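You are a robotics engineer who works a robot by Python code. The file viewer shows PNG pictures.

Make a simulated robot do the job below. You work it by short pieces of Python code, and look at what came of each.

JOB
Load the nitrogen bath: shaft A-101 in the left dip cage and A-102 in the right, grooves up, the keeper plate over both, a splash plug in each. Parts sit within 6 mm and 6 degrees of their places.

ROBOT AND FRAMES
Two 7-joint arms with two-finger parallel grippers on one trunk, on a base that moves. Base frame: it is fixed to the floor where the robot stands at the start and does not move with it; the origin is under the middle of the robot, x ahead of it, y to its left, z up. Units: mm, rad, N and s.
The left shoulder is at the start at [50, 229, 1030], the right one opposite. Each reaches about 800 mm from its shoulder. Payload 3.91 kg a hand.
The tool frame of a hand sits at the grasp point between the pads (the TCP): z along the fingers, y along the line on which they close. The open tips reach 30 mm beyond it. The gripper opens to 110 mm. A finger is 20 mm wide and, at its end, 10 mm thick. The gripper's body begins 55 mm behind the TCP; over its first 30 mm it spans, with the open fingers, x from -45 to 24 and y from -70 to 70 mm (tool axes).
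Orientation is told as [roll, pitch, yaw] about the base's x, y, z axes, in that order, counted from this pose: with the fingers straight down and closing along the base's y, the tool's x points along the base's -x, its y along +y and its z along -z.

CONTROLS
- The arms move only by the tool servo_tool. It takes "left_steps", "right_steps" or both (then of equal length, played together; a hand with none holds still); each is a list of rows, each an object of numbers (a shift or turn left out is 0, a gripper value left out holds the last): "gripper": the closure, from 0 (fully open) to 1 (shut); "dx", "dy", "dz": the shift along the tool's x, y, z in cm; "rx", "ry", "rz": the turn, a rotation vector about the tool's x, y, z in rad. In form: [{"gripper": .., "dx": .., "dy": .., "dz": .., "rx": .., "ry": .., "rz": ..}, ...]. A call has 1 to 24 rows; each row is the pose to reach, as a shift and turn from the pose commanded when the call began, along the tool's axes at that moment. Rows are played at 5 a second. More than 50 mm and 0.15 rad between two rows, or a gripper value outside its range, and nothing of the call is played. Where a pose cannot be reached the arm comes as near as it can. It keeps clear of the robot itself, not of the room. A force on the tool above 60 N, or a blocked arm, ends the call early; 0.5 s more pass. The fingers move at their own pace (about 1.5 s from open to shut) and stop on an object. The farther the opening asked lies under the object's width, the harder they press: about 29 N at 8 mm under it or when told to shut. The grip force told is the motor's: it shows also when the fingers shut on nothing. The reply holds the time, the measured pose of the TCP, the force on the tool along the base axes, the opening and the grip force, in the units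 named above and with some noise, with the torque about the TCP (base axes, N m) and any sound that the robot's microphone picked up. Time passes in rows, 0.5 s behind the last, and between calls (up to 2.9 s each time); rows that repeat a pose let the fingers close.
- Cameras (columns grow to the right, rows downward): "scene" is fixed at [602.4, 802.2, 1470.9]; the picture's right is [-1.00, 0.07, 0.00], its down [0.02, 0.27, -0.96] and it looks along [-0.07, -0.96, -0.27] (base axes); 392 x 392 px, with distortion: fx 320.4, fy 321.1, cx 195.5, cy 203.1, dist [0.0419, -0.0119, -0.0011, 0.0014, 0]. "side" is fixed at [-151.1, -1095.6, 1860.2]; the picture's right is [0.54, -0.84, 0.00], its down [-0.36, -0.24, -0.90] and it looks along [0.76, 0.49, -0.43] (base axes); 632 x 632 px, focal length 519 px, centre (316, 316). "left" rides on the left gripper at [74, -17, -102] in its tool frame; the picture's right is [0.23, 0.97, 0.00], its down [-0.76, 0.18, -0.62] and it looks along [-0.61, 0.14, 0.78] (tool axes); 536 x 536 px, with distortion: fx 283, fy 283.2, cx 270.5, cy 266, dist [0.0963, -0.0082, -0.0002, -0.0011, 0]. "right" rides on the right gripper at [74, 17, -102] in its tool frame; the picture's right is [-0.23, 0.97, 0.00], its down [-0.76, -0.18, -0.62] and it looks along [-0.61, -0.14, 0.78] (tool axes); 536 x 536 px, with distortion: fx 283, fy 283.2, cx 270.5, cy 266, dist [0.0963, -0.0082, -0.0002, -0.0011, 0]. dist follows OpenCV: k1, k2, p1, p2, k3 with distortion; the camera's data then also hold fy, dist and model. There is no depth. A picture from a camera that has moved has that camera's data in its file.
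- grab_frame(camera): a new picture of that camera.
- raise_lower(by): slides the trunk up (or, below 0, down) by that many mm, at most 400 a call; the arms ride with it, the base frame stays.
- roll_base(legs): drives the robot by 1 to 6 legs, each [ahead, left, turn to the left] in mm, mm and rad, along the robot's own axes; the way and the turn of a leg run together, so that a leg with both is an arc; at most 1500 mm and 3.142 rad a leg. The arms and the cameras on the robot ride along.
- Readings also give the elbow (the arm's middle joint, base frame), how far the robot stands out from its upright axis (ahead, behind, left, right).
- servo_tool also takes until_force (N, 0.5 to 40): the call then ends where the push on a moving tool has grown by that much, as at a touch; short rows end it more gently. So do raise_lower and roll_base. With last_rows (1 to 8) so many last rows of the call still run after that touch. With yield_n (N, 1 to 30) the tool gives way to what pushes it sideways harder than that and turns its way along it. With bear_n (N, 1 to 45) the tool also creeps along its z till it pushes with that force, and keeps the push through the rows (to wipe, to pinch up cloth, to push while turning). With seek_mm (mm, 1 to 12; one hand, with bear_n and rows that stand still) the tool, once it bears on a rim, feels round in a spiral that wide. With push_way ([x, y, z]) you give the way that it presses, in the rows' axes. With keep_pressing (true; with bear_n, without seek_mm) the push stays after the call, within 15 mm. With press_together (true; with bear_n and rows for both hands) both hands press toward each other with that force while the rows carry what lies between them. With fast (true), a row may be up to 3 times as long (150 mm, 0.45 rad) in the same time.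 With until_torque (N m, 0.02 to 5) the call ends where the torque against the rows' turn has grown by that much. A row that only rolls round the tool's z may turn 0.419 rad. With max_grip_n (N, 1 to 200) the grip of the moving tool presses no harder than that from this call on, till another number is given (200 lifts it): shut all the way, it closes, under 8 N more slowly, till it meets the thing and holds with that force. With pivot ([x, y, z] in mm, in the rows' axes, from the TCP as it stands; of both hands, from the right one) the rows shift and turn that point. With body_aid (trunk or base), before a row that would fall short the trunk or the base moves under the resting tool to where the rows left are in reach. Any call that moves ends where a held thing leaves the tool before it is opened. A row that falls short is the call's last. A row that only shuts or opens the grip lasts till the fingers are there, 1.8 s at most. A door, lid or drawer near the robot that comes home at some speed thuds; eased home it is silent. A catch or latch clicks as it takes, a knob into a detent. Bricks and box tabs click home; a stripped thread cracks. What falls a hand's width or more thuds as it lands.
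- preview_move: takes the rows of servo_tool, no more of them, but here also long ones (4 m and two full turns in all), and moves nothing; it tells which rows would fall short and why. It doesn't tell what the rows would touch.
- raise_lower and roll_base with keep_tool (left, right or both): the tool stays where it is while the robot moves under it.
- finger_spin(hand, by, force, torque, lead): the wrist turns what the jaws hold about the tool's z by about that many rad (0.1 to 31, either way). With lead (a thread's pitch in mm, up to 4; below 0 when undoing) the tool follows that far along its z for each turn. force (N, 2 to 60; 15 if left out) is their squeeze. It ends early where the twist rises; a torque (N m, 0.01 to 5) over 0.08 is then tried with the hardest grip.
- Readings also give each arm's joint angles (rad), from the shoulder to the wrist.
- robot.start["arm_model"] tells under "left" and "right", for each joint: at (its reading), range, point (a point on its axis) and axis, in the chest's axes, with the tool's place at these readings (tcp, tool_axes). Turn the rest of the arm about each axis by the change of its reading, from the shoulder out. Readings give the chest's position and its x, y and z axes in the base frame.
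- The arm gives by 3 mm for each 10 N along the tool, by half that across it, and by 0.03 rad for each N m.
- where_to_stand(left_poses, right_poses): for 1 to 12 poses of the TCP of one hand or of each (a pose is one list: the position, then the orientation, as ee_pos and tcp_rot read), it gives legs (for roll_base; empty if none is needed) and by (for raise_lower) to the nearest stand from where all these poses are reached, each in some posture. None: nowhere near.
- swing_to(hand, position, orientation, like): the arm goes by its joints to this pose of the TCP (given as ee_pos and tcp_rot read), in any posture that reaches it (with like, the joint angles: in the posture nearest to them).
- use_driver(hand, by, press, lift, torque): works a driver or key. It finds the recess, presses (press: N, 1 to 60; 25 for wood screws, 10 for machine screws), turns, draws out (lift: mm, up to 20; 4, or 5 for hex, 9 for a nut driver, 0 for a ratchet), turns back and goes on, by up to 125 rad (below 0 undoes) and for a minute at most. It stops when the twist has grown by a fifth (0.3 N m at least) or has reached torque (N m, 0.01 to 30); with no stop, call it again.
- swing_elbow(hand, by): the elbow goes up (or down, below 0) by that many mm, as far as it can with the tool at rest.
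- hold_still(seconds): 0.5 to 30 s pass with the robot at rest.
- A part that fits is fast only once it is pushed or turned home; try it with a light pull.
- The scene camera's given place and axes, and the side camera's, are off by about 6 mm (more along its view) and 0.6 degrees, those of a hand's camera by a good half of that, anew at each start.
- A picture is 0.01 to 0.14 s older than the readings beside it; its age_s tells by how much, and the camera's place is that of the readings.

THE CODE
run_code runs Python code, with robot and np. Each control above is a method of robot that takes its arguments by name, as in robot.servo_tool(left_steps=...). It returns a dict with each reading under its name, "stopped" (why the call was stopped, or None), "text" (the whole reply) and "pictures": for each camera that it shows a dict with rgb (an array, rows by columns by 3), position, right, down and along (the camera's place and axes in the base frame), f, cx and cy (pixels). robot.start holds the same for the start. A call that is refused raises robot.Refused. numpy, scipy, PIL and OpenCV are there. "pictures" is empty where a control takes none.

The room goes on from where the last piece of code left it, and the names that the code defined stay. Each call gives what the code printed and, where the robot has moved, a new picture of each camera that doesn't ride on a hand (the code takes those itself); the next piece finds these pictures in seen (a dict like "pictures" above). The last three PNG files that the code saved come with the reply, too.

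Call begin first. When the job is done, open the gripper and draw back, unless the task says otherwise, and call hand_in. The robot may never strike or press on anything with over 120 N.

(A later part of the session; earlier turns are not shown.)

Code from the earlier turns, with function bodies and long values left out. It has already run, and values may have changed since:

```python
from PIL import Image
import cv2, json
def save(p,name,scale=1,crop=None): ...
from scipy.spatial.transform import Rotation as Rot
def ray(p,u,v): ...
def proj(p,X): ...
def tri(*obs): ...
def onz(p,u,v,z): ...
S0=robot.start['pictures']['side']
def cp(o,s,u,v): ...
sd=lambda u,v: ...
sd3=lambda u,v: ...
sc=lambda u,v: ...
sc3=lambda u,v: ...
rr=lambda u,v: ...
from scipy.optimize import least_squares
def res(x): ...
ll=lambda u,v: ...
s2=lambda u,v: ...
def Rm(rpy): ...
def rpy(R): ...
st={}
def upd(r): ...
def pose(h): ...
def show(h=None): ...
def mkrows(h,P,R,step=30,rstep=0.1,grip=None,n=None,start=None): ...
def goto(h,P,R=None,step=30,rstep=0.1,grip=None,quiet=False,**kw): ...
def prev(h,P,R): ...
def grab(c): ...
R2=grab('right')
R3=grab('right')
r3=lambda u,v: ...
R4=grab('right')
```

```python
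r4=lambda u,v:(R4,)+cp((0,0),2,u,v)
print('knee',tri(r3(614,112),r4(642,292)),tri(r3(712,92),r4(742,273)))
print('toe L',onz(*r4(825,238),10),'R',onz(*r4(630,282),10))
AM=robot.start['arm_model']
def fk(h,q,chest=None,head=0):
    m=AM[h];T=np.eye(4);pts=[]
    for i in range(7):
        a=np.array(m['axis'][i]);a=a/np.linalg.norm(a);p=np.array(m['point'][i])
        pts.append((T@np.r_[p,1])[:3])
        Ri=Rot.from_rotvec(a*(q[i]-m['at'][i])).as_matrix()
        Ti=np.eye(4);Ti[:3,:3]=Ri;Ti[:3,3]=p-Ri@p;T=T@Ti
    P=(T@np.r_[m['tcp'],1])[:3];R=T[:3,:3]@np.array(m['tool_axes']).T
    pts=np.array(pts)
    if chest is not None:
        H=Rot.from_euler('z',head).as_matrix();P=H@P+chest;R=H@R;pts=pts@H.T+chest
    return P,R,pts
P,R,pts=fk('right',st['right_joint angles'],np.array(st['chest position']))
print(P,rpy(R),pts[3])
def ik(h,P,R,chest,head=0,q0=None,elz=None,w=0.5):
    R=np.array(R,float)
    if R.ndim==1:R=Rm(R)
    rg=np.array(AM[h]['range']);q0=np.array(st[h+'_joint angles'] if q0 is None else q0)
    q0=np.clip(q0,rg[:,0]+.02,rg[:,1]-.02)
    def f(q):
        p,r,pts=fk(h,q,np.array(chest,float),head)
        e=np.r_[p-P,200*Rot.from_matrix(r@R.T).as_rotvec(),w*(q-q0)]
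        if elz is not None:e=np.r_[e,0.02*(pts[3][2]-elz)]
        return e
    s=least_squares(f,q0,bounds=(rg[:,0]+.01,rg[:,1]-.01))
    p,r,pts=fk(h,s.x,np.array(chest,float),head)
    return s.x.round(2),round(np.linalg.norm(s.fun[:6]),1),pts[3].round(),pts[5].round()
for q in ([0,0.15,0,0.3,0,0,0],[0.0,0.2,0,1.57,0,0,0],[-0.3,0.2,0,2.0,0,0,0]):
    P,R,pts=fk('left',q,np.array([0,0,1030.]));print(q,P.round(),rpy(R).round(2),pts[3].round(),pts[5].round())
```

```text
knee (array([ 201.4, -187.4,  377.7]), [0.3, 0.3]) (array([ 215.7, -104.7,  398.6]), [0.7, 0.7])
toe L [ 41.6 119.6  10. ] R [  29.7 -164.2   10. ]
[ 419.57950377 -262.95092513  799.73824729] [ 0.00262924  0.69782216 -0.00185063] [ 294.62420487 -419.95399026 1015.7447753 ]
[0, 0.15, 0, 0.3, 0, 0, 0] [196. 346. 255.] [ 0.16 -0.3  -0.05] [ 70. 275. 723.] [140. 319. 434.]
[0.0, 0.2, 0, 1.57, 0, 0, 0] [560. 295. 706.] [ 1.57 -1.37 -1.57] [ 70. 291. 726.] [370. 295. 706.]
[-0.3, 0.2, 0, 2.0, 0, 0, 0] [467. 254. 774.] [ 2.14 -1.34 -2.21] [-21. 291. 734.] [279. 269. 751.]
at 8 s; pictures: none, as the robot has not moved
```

```python
def dline(p,u,v,c):
    o,r=ray(p,u,v);d=r[:2]/np.linalg.norm(r[:2]);w=np.array(c)-o[:2];return round(d[0]*w[1]-d[1]*w[0],1)
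for q in [(625,700),(218,700),(645,510),(180,515),(622,880)]: print(q,dline(*sc3(*q),(790,-840)))
print(dline(S0,287,560,(790,-840)),dline(S0,270,415,(790,-840)))
s5=lambda u,v:(S0,)+cp((300,350),5,u,v)
cR=tri(s5(260,375),sc3(505,531))[0];cL=tri(s5(291,192),sc3(420,537))[0];print(cL,cR)
for dz in (0,100,120,130,140,150): print(dz,((proj(S0,cR-[0,0,dz])[0]+.5-[300,350])*5-.5).round())
def Rzx(z,x):
    z=np.array(z,float);z/=np.linalg.norm(z);x=np.array(x,float);x-=z*(x@z);x/=np.linalg.norm(x);return np.stack([x,np.cross(z,x),z],1)
a=np.radians(45)
RA=Rzx([0,np.sin(a),-np.cos(a)],[0,1,1])
print('pickA',ik('right',[606,-265,737],RA,[120,0,1030],q0=[1.6,.7,-1.5,1.5,-1.5,1.5,-.7]))
print('stand',ik('right',[722,-213,925],[0,-.8,0],[120,0,1030],q0=[1.6,.7,-1.5,1.5,-1.5,1.5,-2]))
for c in (cL,cR):
  for z in (1420,1240):
    for yaw in (-0.4,-0.8):
      print(c[:2],z,yaw,ik('right',[c[0],c[1],z],[0,-.8,yaw],[220,-200,1280],q0=[1.9,.9,-1.3,1.5,-1.5,1.5,-2]))
```

```text
(625, 700) 367.8
(218, 700) -336.4
(645, 510) 397.8
(180, 515) -360.8
(622, 880) 365.6
-370.8 -395.9
[ 754.9 -623.6 1186.2] [ 629.7 -677.5 1183.4]
0 [259. 378.]
100 [252. 563.]
120 [251. 599.]
130 [250. 616.]
140 [250. 634.]
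150 [249. 651.]
pickA (array([ 1.04,  1.02, -1.3 ,  1.39, -1.  ,  1.16, -1.48]), np.float64(0.0), array([ 327., -483.,  944.]), array([ 606., -399.,  871.]))
stand (array([ 1.63,  0.83, -1.56,  1.77, -2.2 ,  1.17, -2.07]), np.float64(0.0), array([ 394., -444., 1043.]), array([ 586., -213., 1057.]))
[ 754.9 -623.6] 1420 -0.4 (array([ 2.11,  1.04, -1.42,  1.51, -1.93,  1.65, -2.4 ]), np.float64(0.0), array([ 418., -686., 1373.]), array([ 629., -570., 1552.]))
[ 754.9 -623.6] 1420 -0.8 (array([ 2.17,  0.91, -1.55,  1.44, -2.06,  1.83, -2.05]), np.float64(0.0), array([ 441., -661., 1397.]), array([ 660., -526., 1552.]))
[ 754.9 -623.6] 1240 -0.4 (array([ 1.76,  1.27, -1.49,  1.86, -2.11,  1.35, -2.14]), np.float64(0.0), array([ 378., -719., 1302.]), array([ 629., -571., 1372.]))
[ 754.9 -623.6] 1240 -0.8 (array([ 1.8 ,  1.11, -1.57,  1.79, -2.22,  1.64, -1.76]), np.float64(0.0), array([ 420., -698., 1316.]), array([ 660., -526., 1372.]))
[ 629.7 -677.5] 1420 -0.4 (array([ 2.12,  1.37, -1.22,  1.81, -1.84,  1.84, -2.48]), np.float64(0.0), array([ 334., -729., 1328.]), array([ 504., -624., 1552.]))
[ 629.7 -677.5] 1420 -0.8 (array([ 2.31,  1.26, -1.49,  1.81, -1.99,  2.  , -2.12]), np.float64(0.0), array([ 353., -718., 1357.]), array([ 535., -580., 1552.]))
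[ 629.7 -677.5] 1240 -0.4 (array([ 1.78,  1.72, -1.42,  2.18, -1.99,  1.35, -2.29]), np.float64(0.0), array([ 243., -738., 1277.]), array([ 504., -624., 1372.]))
[ 629.7 -677.5] 1240 -0.8 (array([ 1.77,  1.55, -1.43,  2.18, -2.17,  1.68, -1.85]), np.float64(0.0), array([ 294., -739., 1288.]), array([ 535., -580., 1372.]))
at 8 s; pictures: none, as the robot has not moved
```

```python
goto('right',[400,-240,1000],[0,-0.5,0])
prev('left',[300,280,850],[0,-0.3,0])
goto('left',[300,280,850],[0,-0.3,0])
prev('left',[150,350,500],[0,-0.3,0])
```

```text
right pos [403.0, -238.7, 1000.8] rot [-0.004, -0.5, -0.003] F [-0.5, -0.4, 0.1] T [-0.01, 0.0, -0.04] w 110.2 gf 0.0 
   q [2.009, 1.131, -1.515, 2.264, -1.593, 1.59, -2.009] elbow [185.9, -502.7, 1094.1]
   stopped None base [0.9, 1.2, 0.003] chest [0.0, -0.2, 1030.2] t 11.1
left hand would fall short: row 8 (row 8: joint 4 at its end (1 is at the shoulder); short by 39.0 mm and 0.035 rad; the last pose is in reach with the trunk moved by -150.0 mm; with body_aid the robot looks for a place from which the rows are in reach)
!! 37.8 0.04 time_s: 13.5
left_ee_pos: [321.9, 261.0, 874.3]
left_tcp_rot: [-0.002, -0.26, -0.002]
left_ft_force: [0.4, 0.3, -1.4]
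left_ft_torque: [-0.02, -0.01, 0.0]
left_grip_width: 110.2
left_grip_force: 0.1
left_joint angles: [1.653, 1.358, -1.541, 2.513, 1.433, -1.513, 1.157]
left_elbow: [134.9, 527.2, 1038.4]
left hand out of reach, approached as far as the arm can: row 10 (row 10: joint 4 at its end (1 is at the shoulder); short by 10.0 mm and 0.017 rad)
right_ee_pos: [403.8, -239.3, 1000.0]
right_tcp_rot: [-0.003, -0.498, -0.001]
right_ft_force: [0.2, 0.7, -0.1]
right_ft_torque: [0.0, -0.01, 0.03]

left pos [321.9, 261.0, 874.3] rot [-0.002, -0.26, -0.002] F [0.4, 0.3, -1.4] T [-0.02, -0.01, 0.0] w 110.2 gf 0.1 
   q [1.653, 1.358, -1.541, 2.513, 1.433, -1.513, 1.157] elbow [134.9, 527.2, 1038.4]
   stopped None base [0.9, 1.2, 0.003] chest [1.8, 0.1, 1033.7] t 13.5
left hand would fall short: row 1, 2, 3, 4, 5, 6, 7, 8 (row 1: joint 4 at its end (1 is at the shoulder); short by 50.0 mm and 0.0 rad; another posture of the arm reaches the last pose; with body_aid the robot looks for a place from which the rows are in reach)
at 13 s; pictures: scene, side
```

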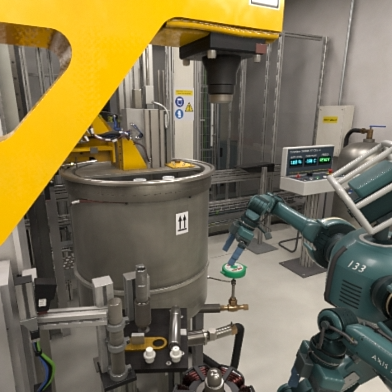

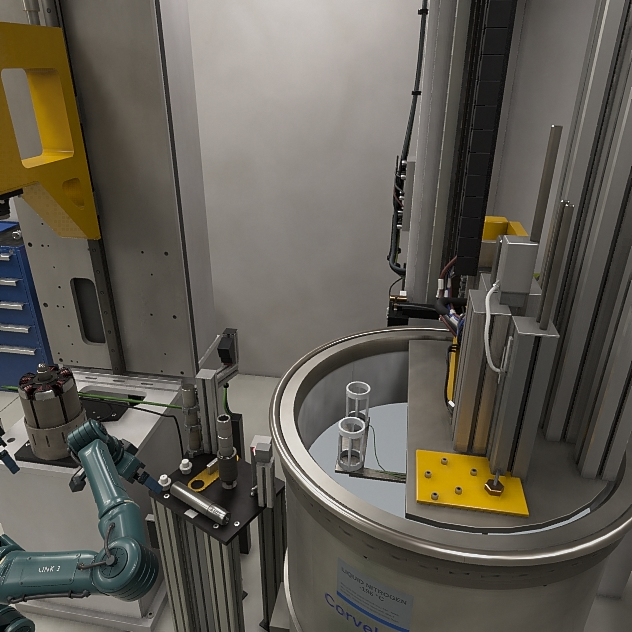

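```python
def simpath(h,q1,n=10,q0=None):
    q0=np.array(st[h+'_joint angles'] if q0 is None else q0);q1=np.array(q1)
    for s in np.linspace(0,1,n+1):
        P,R,pts=fk(h,q0+(q1-q0)*s,np.array(st['chest position']),st['robot x, y, heading'][2]);print(round(s,1),'tcp',P.round(),'el',pts[3].round(),'wr',pts[5].round(),'cam',(P+R@[90,0,-102]).round())
    return P,rpy(R)
qp=[-0.5,0.3,-0.1,1.0,0.1,-0.3,0.3]
Pp,rp=simpath('left',qp)
```

```text
0.0 tcp [323. 262. 875.] el [ 135.  528. 1041.] wr [ 274.  262. 1058.] cam [210. 262. 950.]
0.1 tcp [384. 242. 863.] el [ 165.  518. 1022.] wr [ 318.  260. 1041.] cam [265. 254. 927.]
0.2 tcp [439. 224. 844.] el [189. 504. 990.] wr [ 359.  257. 1013.] cam [315. 245. 895.]
0.3 tcp [487. 211. 814.] el [201. 488. 949.] wr [393. 258. 973.] cam [359. 238. 853.]
0.4 tcp [522. 210. 770.] el [199. 469. 903.] wr [418. 264. 920.] cam [392. 236. 799.]
0.5 tcp [541. 223. 709.] el [182. 448. 856.] wr [428. 275. 853.] cam [408. 243. 733.]
0.6 tcp [533. 249. 630.] el [150. 425. 814.] wr [416. 291. 774.] cam [399. 260. 653.]
0.7 tcp [489. 284. 536.] el [105. 401. 780.] wr [377. 311. 687.] cam [356. 284. 566.]
0.8 tcp [401. 322. 440.] el [ 50. 374. 759.] wr [303. 330. 602.] cam [272. 311. 482.]
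0.9 tcp [266. 355. 357.] el [-11. 347. 753.] wr [193. 344. 532.] cam [145. 335. 416.]
1.0 tcp [ 89. 375. 308.] el [-74. 319. 764.] wr [ 52. 349. 492.] cam [-18. 349. 387.]
at 13 s; pictures: none, as the robot has not moved
```

```python
qa=[0.3,1.0,-0.9,2.3,0.9,-1.3,1.0]
simpath('left',qa,5)
qb=[-0.6,0.35,-0.1,1.9,0.2,-1.2,0.5]
print();simpath('left',qb,5,qa)
qc=[-0.6,0.25,-0.1,1.2,0.1,-0.6,0.3]
print();simpath('left',qc,3,qb)
for P in ([290,330,700],[200,400,560],[120,400,420]):
    prev('left',P,[0,-0.26,0])
```

```text
0.0 tcp [323. 262. 875.] el [ 135.  528. 1041.] wr [ 274.  262. 1058.] cam [210. 262. 950.]
0.2 tcp [331. 244. 839.] el [ 155.  522. 1017.] wr [ 289.  252. 1024.] cam [221. 253. 918.]
0.4 tcp [332. 224. 800.] el [166. 513. 983.] wr [297. 243. 985.] cam [225. 242. 881.]
0.6 tcp [326. 203. 758.] el [164. 504. 943.] wr [298. 235. 943.] cam [222. 229. 842.]
0.8 tcp [310. 185. 715.] el [147. 494. 902.] wr [290. 229. 899.] cam [211. 216. 802.]
1.0 tcp [287. 173. 673.] el [116. 482. 865.] wr [274. 226. 855.] cam [190. 205. 763.]

0.0 tcp [287. 173. 673.] el [116. 482. 865.] wr [274. 226. 855.] cam [190. 205. 763.]
0.2 tcp [306. 164. 648.] el [ 90. 458. 827.] wr [278. 223. 826.] cam [202. 196. 729.]
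0.4 tcp [314. 172. 615.] el [ 53. 430. 797.] wr [274. 227. 793.] cam [204. 196. 693.]
0.6 tcp [302. 197. 574.] el [  7. 400. 778.] wr [259. 238. 754.] cam [192. 207. 653.]
0.8 tcp [263. 237. 526.] el [-45. 368. 773.] wr [228. 257. 712.] cam [158. 229. 612.]
1.0 tcp [189. 285. 481.] el [-98. 333. 782.] wr [177. 280. 671.] cam [ 96. 257. 577.]

0.0 tcp [189. 285. 481.] el [-98. 333. 782.] wr [177. 280. 671.] cam [ 96. 257. 577.]
0.3 tcp [155. 303. 420.] el [-99. 323. 779.] wr [147. 293. 609.] cam [ 64. 275. 516.]
0.7 tcp [107. 317. 366.] el [-101.  314.  776.] wr [103. 303. 556.] cam [ 17. 290. 465.]
1.0 tcp [ 46. 327. 325.] el [-103.  304.  774.] wr [ 48. 309. 514.] cam [-42. 303. 425.]
left hand would fall short: row 1, 2, 3, 4 (row 1: joint 4 at its end (1 is at the shoulder); short by 12.0 mm and 0.0 rad; another posture of the arm reaches the last pose; with body_aid the robot looks for a place from which the rows are in reach)
left hand would fall short: row 1, 2, 3, 4, 5, 6, 7, 8 (row 1: joint 4 at its end (1 is at the shoulder); short by 41.0 mm and 0.0 rad; another posture of the arm reaches the last pose; with body_aid the robot looks for a place from which the rows are in reach)
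left hand would fall short: row 1, 2, 3, 4, 5, 6, 7, 8 (row 1: joint 4 at its end (1 is at the shoulder); short by 61.0 mm and 0.0 rad; another posture of the arm reaches the last pose; with body_aid the robot looks for a place from which the rows are in reach)
at 13 s; pictures: scene, side
```

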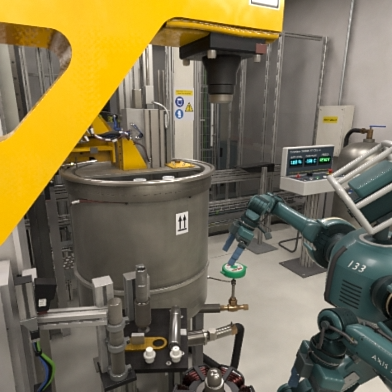

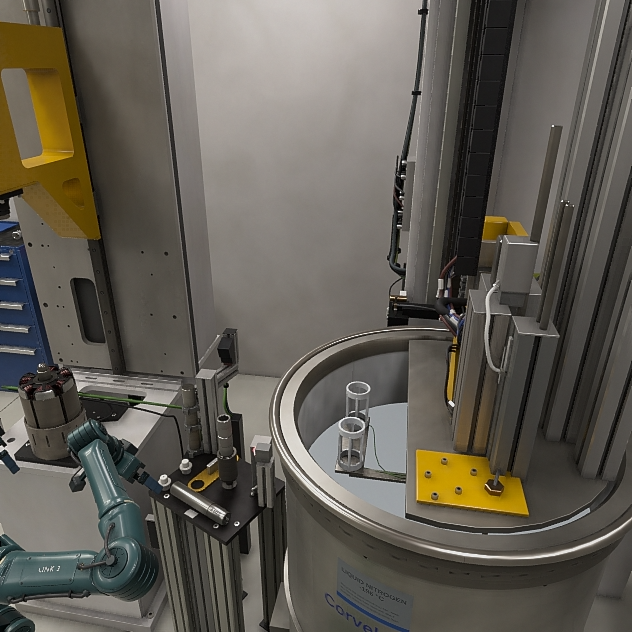

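```python
def swq(h,q):
    P,R,_=fk(h,q,np.array(st['chest position']),st['robot x, y, heading'][2])
    r=upd(robot.swing_to(hand=h,position=[float(x) for x in P],orientation=[float(x) for x in rpy(R)],like=[float(x) for x in q]));show(h);return r
qa=[0.3,1.05,-0.8,2.3,0.9,-1.3,1.0];qb=[-0.65,0.45,-0.1,1.75,0.2,-1.1,0.5]
simpath('left',qa,3);simpath('left',qb,3,qa)
swq('left',qa)
if np.abs(np.array(st['left_joint angles'])-qa).max()<0.3:
    swq('left',qb)
print(st['stands out'])
```

```text
0.0 tcp [323. 262. 875.] el [ 135.  528. 1041.] wr [ 274.  262. 1058.] cam [210. 262. 950.]
0.3 tcp [340. 235. 822.] el [159. 518. 998.] wr [ 295.  250. 1006.] cam [229. 249. 899.]
0.7 tcp [340. 210. 761.] el [154. 506. 937.] wr [302. 244. 944.] cam [231. 233. 840.]
1.0 tcp [319. 201. 693.] el [113. 491. 879.] wr [288. 247. 874.] cam [214. 224. 775.]
0.0 tcp [319. 201. 693.] el [113. 491. 879.] wr [288. 247. 874.] cam [214. 224. 775.]
0.3 tcp [334. 216. 621.] el [ 64. 455. 821.] wr [289. 257. 801.] cam [222. 230. 698.]
0.7 tcp [284. 270. 528.] el [-14. 411. 791.] wr [248. 284. 714.] cam [178. 261. 612.]
1.0 tcp [140. 345. 444.] el [-103.  362.  799.] wr [144. 321. 633.] cam [ 55. 310. 545.]
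left pos [318.9, 201.7, 692.7] rot [-0.247, -0.169, 0.015] F [0.5, 0.5, 0.2] T [0.02, -0.02, 0.01] w 110.2 gf 0.0 
   q [0.309, 1.052, -0.798, 2.302, 0.909, -1.307, 1.0] elbow [110.2, 490.2, 875.3]
   stopped None base [0.9, 1.2, 0.003] chest [0.3, -0.4, 1031.5] t 16.6
left pos [138.4, 344.6, 442.8] rot [0.121, -0.008, 0.246] F [-0.9, -0.1, -1.2] T [-0.01, 0.01, -0.03] w 110.2 gf 0.0 
   q [-0.656, 0.447, -0.091, 1.756, 0.206, -1.098, 0.492] elbow [-106.7, 359.4, 795.0]
   stopped None base [0.9, 1.2, 0.003] chest [0.3, -0.3, 1030.8] t 19.1
[426.0, 295.0, 423.0, 561.0]
at 19 s; pictures: scene, side
```

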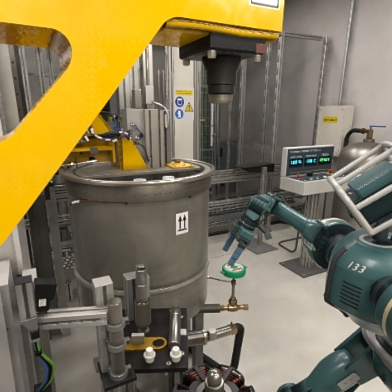

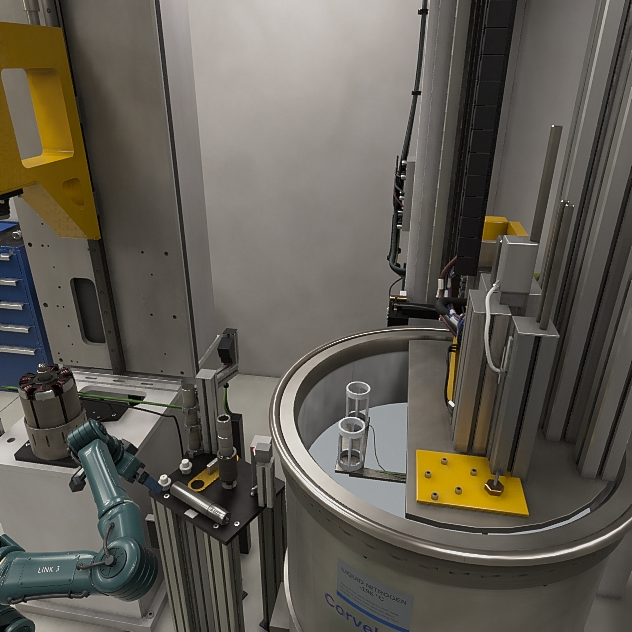

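```python
r=upd(robot.raise_lower(by=245));show()
goto('right',[430,-330,1400],[0,-0.6,-0.4])
print(st['trunk travel left (down, up)'],st['stands out'])
```

```text
left pos [139.3, 344.7, 686.4] rot [0.121, -0.008, 0.247] F [1.1, 0.4, -0.1] T [-0.03, -0.01, -0.01] w 110.2 gf 0.0 
   q [-0.658, 0.443, -0.087, 1.756, 0.206, -1.1, 0.489] elbow [-108.1, 360.6, 1040.6]
right pos [402.2, -239.0, 1243.6] rot [-0.004, -0.494, 0.001] F [-0.2, -0.1, 0.5] T [0.0, 0.0, -0.05] w 110.2 gf 0.1 
   q [2.012, 1.133, -1.527, 2.265, -1.593, 1.585, -2.011] elbow [186.9, -503.6, 1341.6]
   stopped None base [0.9, 1.2, 0.003] chest [0.3, 0.2, 1274.8] t 22.7
right pos [430.7, -330.9, 1402.1] rot [0.009, -0.596, -0.41] F [0.5, -0.4, -0.1] T [-0.01, 0.0, -0.02] w 110.2 gf 0.1 
   q [2.309, 1.045, -1.506, 1.826, -1.588, 1.909, -2.044] elbow [177.4, -488.9, 1392.7]
   stopped None base [0.9, 1.2, 0.003] chest [-0.1, -0.2, 1275.2] t 24.4
[-495.0, 8.0] [479.0, 295.0, 423.0, 551.0]
at 24 s; pictures: scene, side
```

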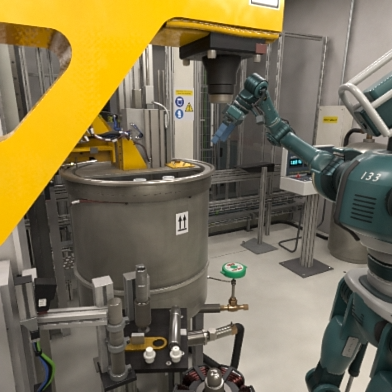

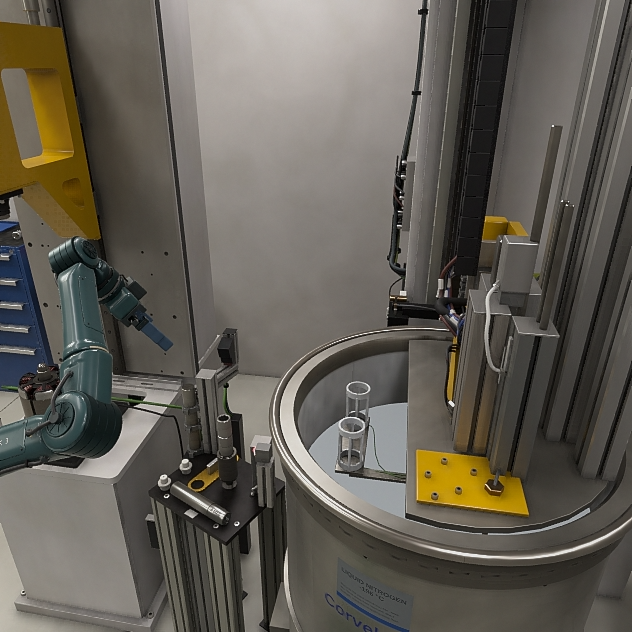

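```python
def drive(x,y,hd=0.0,**kw):
    bx,by,bh=st['robot x, y, heading'];c,s=np.cos(bh),np.sin(bh);dx,dy=x-bx,y-by
    r=upd(robot.roll_base(legs=[[float(c*dx+s*dy),float(-s*dx+c*dy),float(hd-bh)]],**kw))
    if r['stopped']:print(r['text'])
    show('right');return r
drive(210,-190)
V=[]
V.append(grab('right'));save(V[-1],'r.png',2,(0,0,536,360))
```

```text
right pos [638.9, -524.4, 1402.3] rot [0.007, -0.602, -0.404] F [-0.6, 0.3, -0.1] T [0.01, 0.0, -0.01] w 110.2 gf 0.1 
   q [2.307, 1.045, -1.506, 1.831, -1.592, 1.908, -2.042] elbow [384.5, -678.3, 1393.0]
   stopped None base [208.9, -193.4, -0.001] chest [209.1, -193.1, 1275.0] t 27.1
at 27 s; pictures: scene, side, r.png
```

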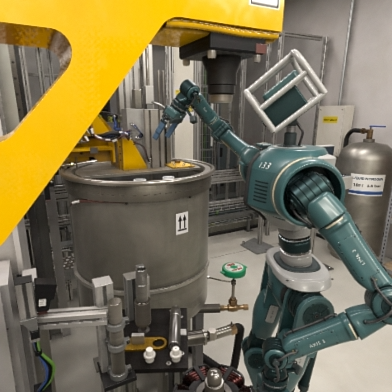

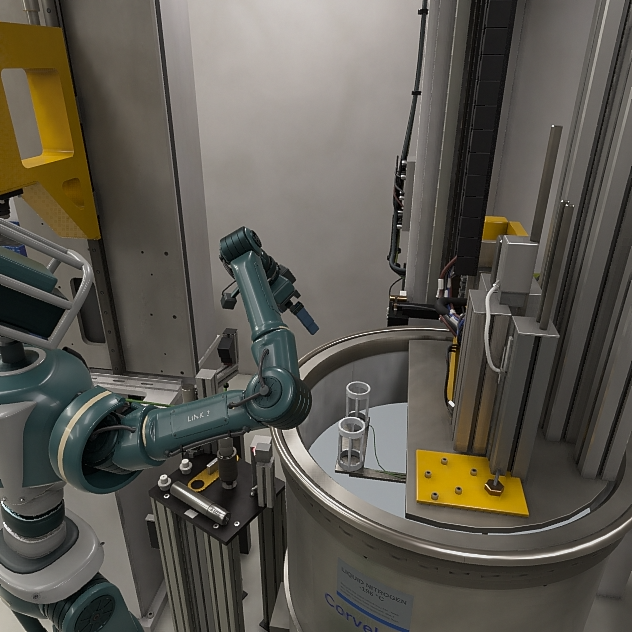

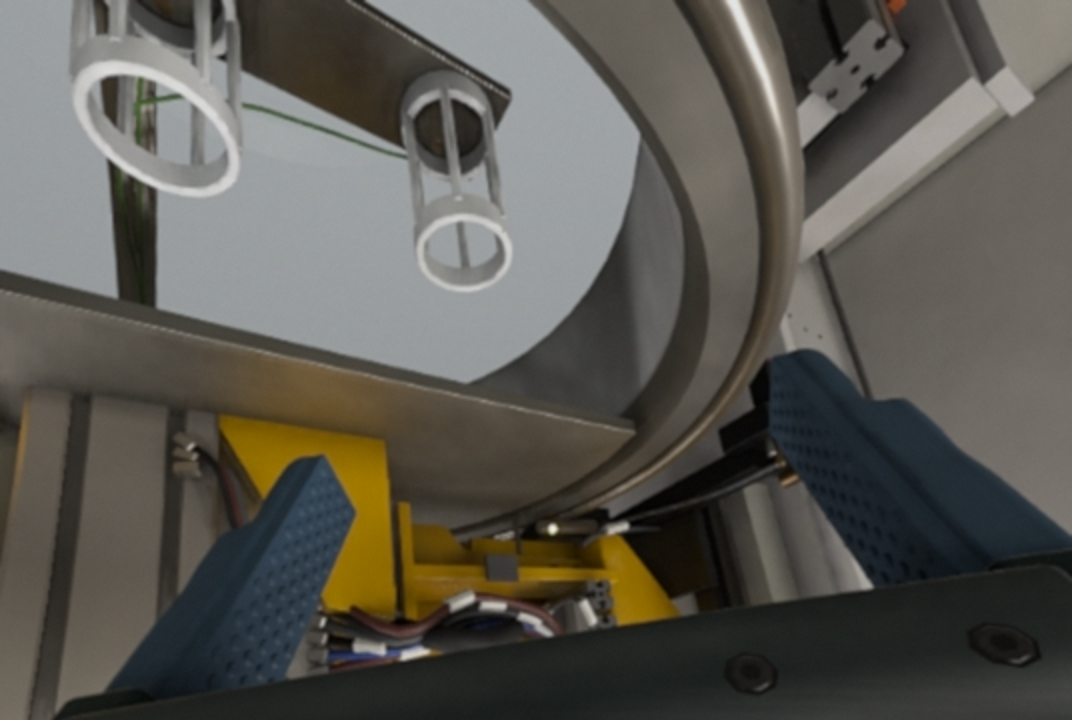

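```python
goto('right',[720,-600,1280],[0,-0.45,-0.45]);robot.hold_still(seconds=0.5)
V.append(grab('right'));save(V[-1],'r1.png',2,(0,0,536,360))
goto('right',[610,-660,1290],[0,-0.45,-0.45]);robot.hold_still(seconds=0.5)
V.append(grab('right'));save(V[-1],'r2.png',2,(0,0,536,360))
goto('right',[690,-630,1290],[0,-0.4,-1.1]);robot.hold_still(seconds=0.5)
V.append(grab('right'));save(V[-1],'r3.png',2,(0,0,536,360))
```

```text
right pos [720.3, -599.9, 1281.3] rot [0.003, -0.452, -0.454] F [-0.2, 1.0, -0.6] T [0.0, 0.02, 0.0] w 110.2 gf 0.0 
   q [2.028, 1.121, -1.613, 1.627, -1.719, 1.66, -2.229] elbow [396.2, -692.5, 1344.0]
   stopped None base [209.1, -193.6, -0.001] chest [209.2, -193.1, 1275.0] t 28.7
right pos [608.0, -661.3, 1287.5] rot [0.002, -0.45, -0.452] F [0.3, 0.7, 0.1] T [0.02, 0.02, -0.02] w 110.2 gf 0.0 
   q [2.105, 1.477, -1.515, 1.897, -1.679, 1.812, -2.339] elbow [301.0, -726.3, 1304.2]
   stopped None base [209.1, -193.6, -0.001] chest [208.9, -193.2, 1275.0] t 30.5
right pos [692.4, -627.8, 1289.7] rot [-0.005, -0.404, -1.095] F [-1.0, 0.1, 0.5] T [0.01, -0.03, 0.01] w 110.2 gf 0.0 
   q [2.103, 1.058, -1.689, 1.543, -1.742, 1.913, -1.677] elbow [404.1, -684.2, 1355.8]
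   stopped None base [209.1, -193.6, -0.001] chest [207.8, -191.7, 1272.6] t 32.9
at 33 s; pictures: scene, side, r1.png, r2.png, r3.png
```

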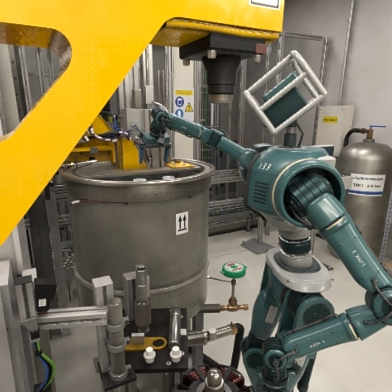

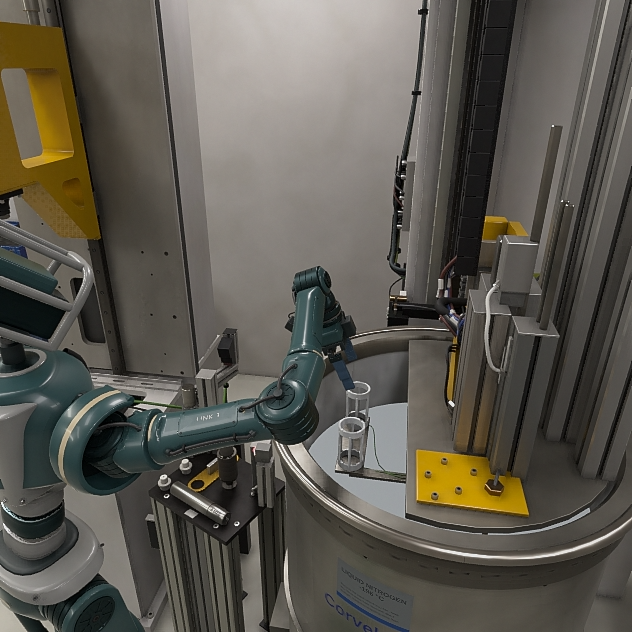

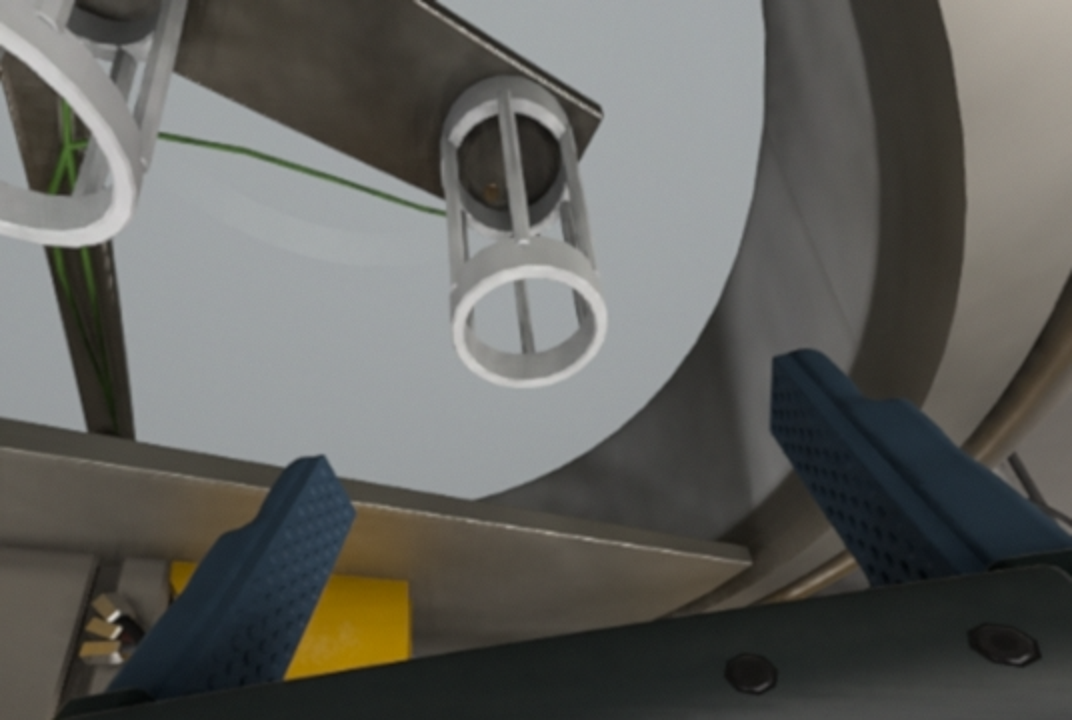

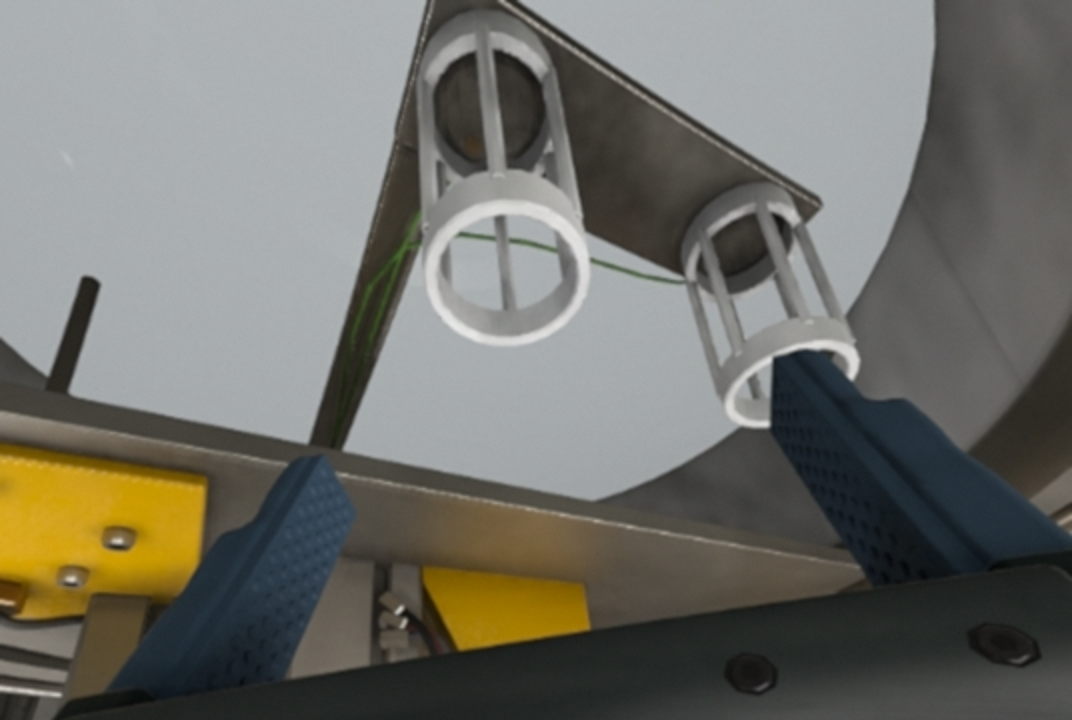

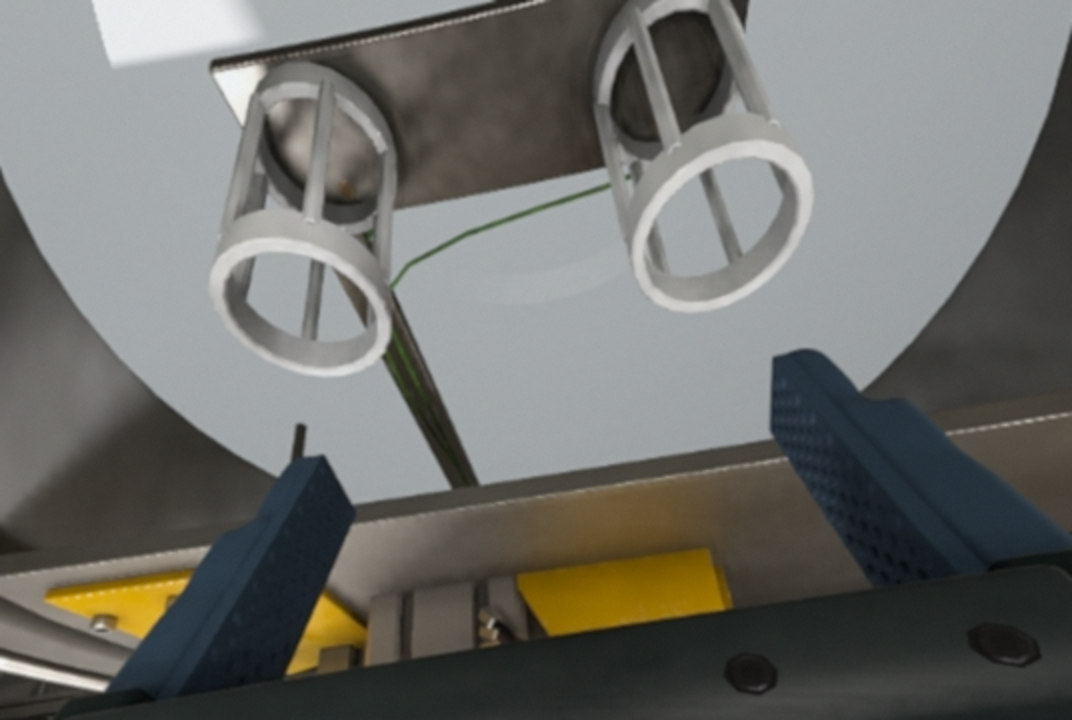

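```python
from scipy.ndimage import map_coordinates, gaussian_filter
from PIL import ImageDraw
def circ(c,r,n=60,ax=None):
    t=np.linspace(0,2*np.pi,n,endpoint=False);return np.array(c)+r*np.stack([np.cos(t),np.sin(t),0*t],1)
def overlay(p,curves,name,scale=2,crop=None,col=(255,0,0)):
    crop=crop or (0,0,p['rgb'].shape[1],p['rgb'].shape[0])
    im=Image.fromarray(p['rgb'].astype(np.uint8)).crop(crop);im=im.resize((int(im.width*scale),int(im.height*scale)),Image.BICUBIC);d=ImageDraw.Draw(im)
    for c in curves:
        for u,v in (proj(p,c)+.5-crop[:2])*scale-.5: d.ellipse([u-1,v-1,u+1,v+1],fill=col)
    if name: im.save(name)
    return im
# nominal hand camera in the tool frame
def camtool():
    p=V[-1];P,R=pose('right');C=np.stack([p['right'],p['down'],p['along']],1)
    return R.T@(p['position']-P),R.T@C
print(camtool())
ct=np.array([74.,17,-102]);U,_,Vt=np.linalg.svd(camtool()[1]);CT=U@Vt
ptool=dict(V[-1]);ptool.update(position=ct,right=CT[:,0],down=CT[:,1],along=CT[:,2])
tips=np.array([[10,-55,30],[-10,-55,30],[10,55,30],[-10,55,30]])
print((proj(ptool,tips)+.5)*2-.5)
v2=lambda i,u,v:(V[i],)+cp((0,0),2,u,v)
print(tri(v2(0,463,252),v2(1,529,325),v2(3,722,224)),tri(v2(0,157,127),v2(2,506,272),v2(3,302,306)))
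cL1=tri(v2(0,463,252),v2(1,529,325),v2(3,722,224))[0];cR1=tri(v2(0,157,127),v2(2,506,272),v2(3,302,306))[0]
overlay(V[3],[circ(cL1,25),circ(cR1,25),tips@pose('right')[1].T+pose('right')[0]],'o.png',2.5,(50,0,480,300))
```

```text
(array([  74.49946842,   15.38919211, -103.16264814]), array([[-2.26713317e-01, -7.61801557e-01, -6.06889966e-01],
       [ 9.73974288e-01, -1.77751806e-01, -1.40553147e-01],
       [-8.23206595e-04, -6.22869700e-01,  7.82192995e-01]]))
[[331.01392651 454.38339735]
 [363.36670317 513.56690504]
 [758.55600595 362.38927443]
 [757.30940563 435.94669808]]
(array([ 768.1, -630.3, 1165.6]), [2.4, 0.5, 2.6]) (array([ 625.8, -678.8, 1180. ]), [1.6, 1.2, 0.7])
at 33 s; pictures: o.png
```

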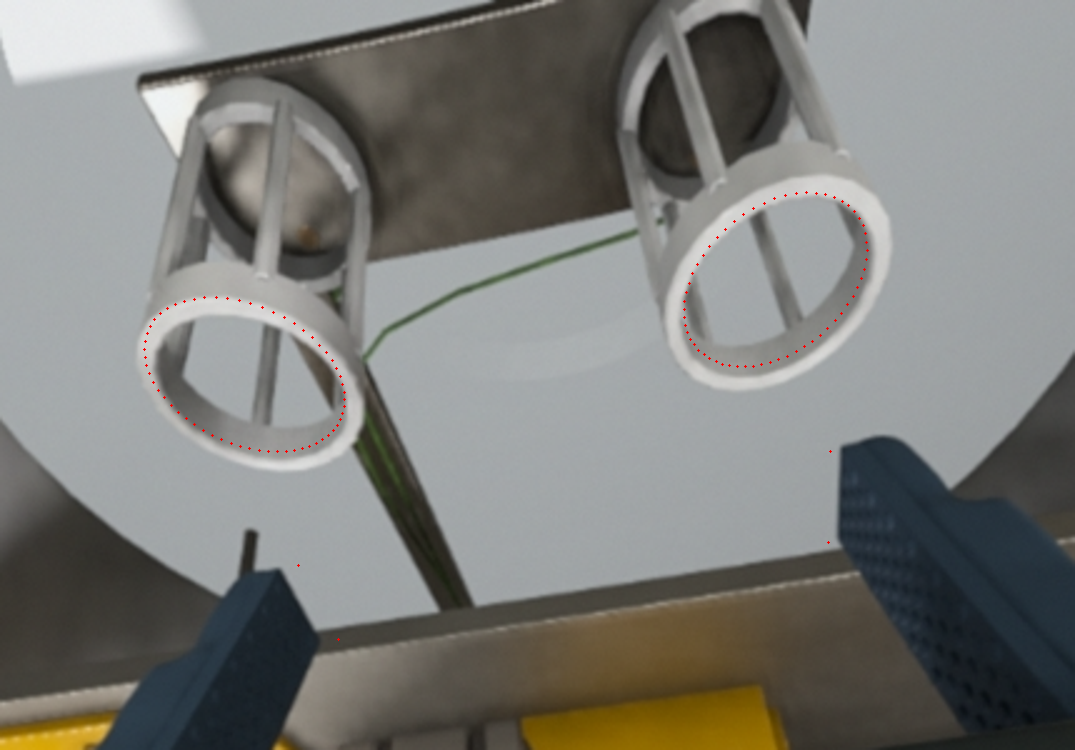

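```python
def gray(p): return gaussian_filter(p['rgb'].astype(float).mean(2),0.6)
def ringpts(p,c,r,w=6,n=72):
    g=gray(p);out=[]
    for t in np.linspace(0,2*np.pi,n,endpoint=False):
        rs=np.linspace(r-w,r+w,49);X=np.array(c)+rs[:,None]*np.array([np.cos(t),np.sin(t),0]);uv=proj(p,X)
        if (uv<2).any() or (uv>p['rgb'].shape[0]-3).any():continue
        val=map_coordinates(g,[uv[:,1],uv[:,0]],order=1);k=val.argmax()
        th=val[k]-0.45*(val[k]-max(val[:k+1].min(),val[k:].min()))
        if k<3 or k>45 or val[k]-max(val[:k+1].min(),val[k:].min())<8: continue
        a=k;b=k
        while a>0 and val[a-1]>th:a-=1
        while b<48 and val[b+1]>th:b+=1
        out.append(uv[a:b+1].mean(0))
    return np.array(out)
def rays(p,uv):
    K=np.array([[p['f'],0,p['cx']],[0,p.get('fy',p['f']),p['cy']],[0,0,1.]]);d=np.array(p.get('dist',[0,0,0,0,0]),float)
    x=cv2.undistortPointsIter(np.array(uv,float).reshape(-1,1,2),K,d,None,None,(3,50,1e-9))[:,0]
    r=x[:,:1]*p['right']+x[:,1:]*p['down']+p['along'];return r/np.linalg.norm(r,axis=1)[:,None]
def plane(p,uv,z):
    r=rays(p,uv);o=np.array(p['position']);return o+r*((z-o[2])/r[:,2])[:,None]
def fitc(X):
    s=least_squares(lambda x:np.linalg.norm(X[:,:2]-x[:2],axis=1)-x[2],[*X[:,:2].mean(0),25],loss='soft_l1',f_scale=0.3);return s.x,np.abs(s.fun).mean()
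obs=[]
for i,k,(u,v) in [(0,0,(463,252)),(1,0,(529,325)),(3,0,(722,224)),(0,1,(157,127)),(2,1,(506,272)),(3,1,(302,306))]:
    c=onz(*v2(i,u,v),1180);r=25
    for it in range(3):
        uv=ringpts(V[i],c,r);x,e=fitc(plane(V[i],uv,1180));c=np.r_[x[:2],1180];r=x[2]
    print(i,k,x.round(2),round(e,2),len(uv),V[i]['position']);obs.append((V[i],k,uv))
for p,k,c in [(S0,0,cL),(S0,1,cR)]:
    r=25
    for it in range(3):
        uv=ringpts(p,c,r,w=8);x,e=fitc(plane(p,uv,1184));c=np.r_[x[:2],1184];r=x[2]
    print('side',k,x.round(2),round(e,2),len(uv))
```

```text
0 0 [ 758.66 -625.12   26.28] 0.16 72 [ 534.9 -462.3 1443.7]
1 0 [ 760.93 -625.36   26.92] 0.11 72 [ 627.  -536.9 1340.5]
3 0 [ 761.14 -624.13   26.81] 0.09 72 [ 656.6 -523.6 1355.2]
0 1 [ 627.19 -681.37   26.19] 0.13 72 [ 534.9 -462.3 1443.7]
2 1 [ 631.01 -681.33   26.77] 0.13 72 [ 515.9 -598.6 1347.8]
3 1 [ 626.68 -682.62   26.93] 0.17 72 [ 656.6 -523.6 1355.2]
side 0 [ 760.23 -620.82   25.77] 0.25 72
side 1 [ 630.23 -676.71   25.9 ] 0.31 72
at 33 s; pictures: none, as the robot has not moved
```

```python
Rt=Rm([0,-0.15,-0.6])@Rot.from_rotvec([0,0,1.6]).as_matrix()
print(rpy(Rt),ik('right',[720,-640,1290],Rt,st['chest position']))
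prev('right',[720,-640,1290],Rt)
print(ik('right',[720,-670,1290],[0,-0.4,0.1],st['chest position']))
```

```text
[ 0.14993699  0.00436354 -2.19967226] (array([ 2.04,  0.99, -1.63,  1.2 , -1.56,  1.88, -0.75]), np.float64(0.0), array([ 425., -669., 1357.]), array([ 697., -624., 1478.]))
every row is in reach
(array([ 1.98,  1.2 , -1.5 ,  1.4 , -1.57,  1.63, -2.99]), np.float64(13.7), array([ 376., -703., 1326.]), array([ 641., -666., 1463.]))
at 33 s; pictures: scene, side
```

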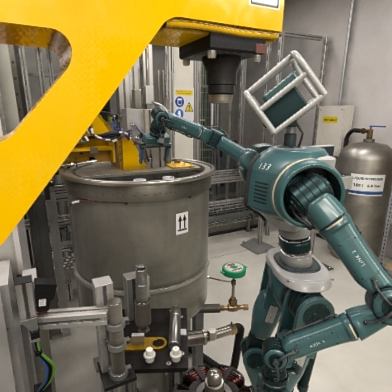

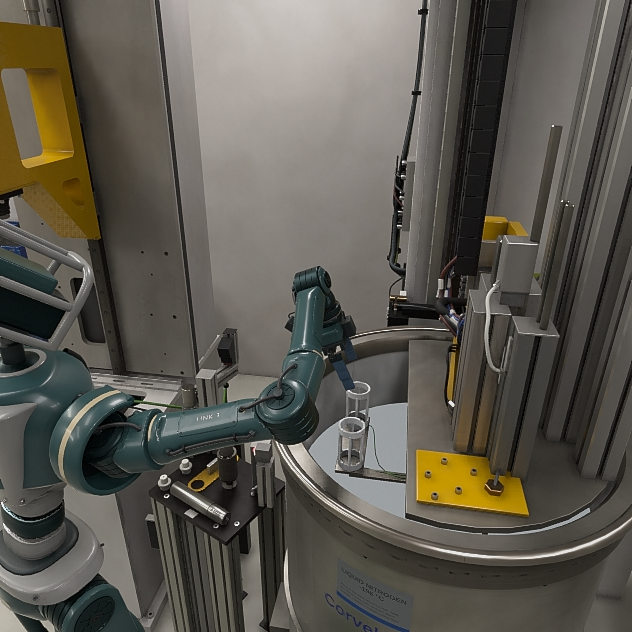

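```python
def snap():
    upd(robot.hold_still(seconds=0.5));p=dict(grab('right'));p['tcp']=pose('right');return p
goto('right',[720,-640,1290],Rt)
V.append(snap());save(V[-1],'r1.png',1.5,(0,0,536,360))
goto('right',[760,-620,1280],Rm([0,-0.15,-0.6])@Rot.from_rotvec([0,0,2.6]).as_matrix())
V.append(snap());save(V[-1],'r2.png',1.5,(0,0,536,360))
goto('right',[700,-620,1300],[0,-0.4,-1.1])
goto('right',[660,-660,1310],[0,-0.35,-0.15])
V.append(snap());save(V[-1],'r3.png',1.5,(0,0,536,360))
```

```text
right pos [719.9, -640.0, 1289.9] rot [0.144, 0.008, -2.201] F [-0.2, 0.8, -0.3] T [-0.04, 0.05, 0.02] w 110.2 gf 0.1 
   q [2.012, 0.986, -1.576, 1.199, -1.58, 1.895, -0.745] elbow [427.6, -670.2, 1351.7]
   stopped None base [209.1, -193.6, -0.001] chest [207.7, -191.8, 1272.6] t 36.2
right pos [759.7, -620.3, 1282.6] rot [0.079, 0.127, 3.095] F [-1.0, 1.3, 0.5] T [-0.05, 0.01, 0.0] w 110.2 gf 0.1 
   q [1.953, 0.862, -1.573, 1.063, -1.606, 1.84, 0.234] elbow [459.3, -646.8, 1358.0]
   stopped None base [209.1, -193.6, -0.001] chest [208.4, -193.0, 1277.4] t 39.0
right pos [699.2, -619.3, 1299.0] rot [-0.003, -0.404, -1.099] F [1.0, 1.1, 0.0] T [-0.02, 0.0, -0.03] w 110.2 gf 0.1 
   q [2.162, 1.012, -1.768, 1.508, -1.7, 1.888, -1.667] elbow [411.1, -675.1, 1374.2]
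   stopped None base [209.1, -193.6, -0.001] chest [207.5, -193.0, 1276.0] t 44.2
right pos [659.4, -661.8, 1308.8] rot [0.004, -0.355, -0.153] F [-1.2, 0.2, 0.5] T [-0.02, -0.04, 0.01] w 110.2 gf 0.1 
   q [2.183, 1.293, -1.632, 1.569, -1.546, 1.777, -2.728] elbow [342.8, -717.3, 1331.8]
   stopped None base [209.1, -193.6, -0.001] chest [207.5, -193.1, 1276.0] t 46.7
at 47 s; pictures: scene, side, r1.png, r2.png, r3.png
```

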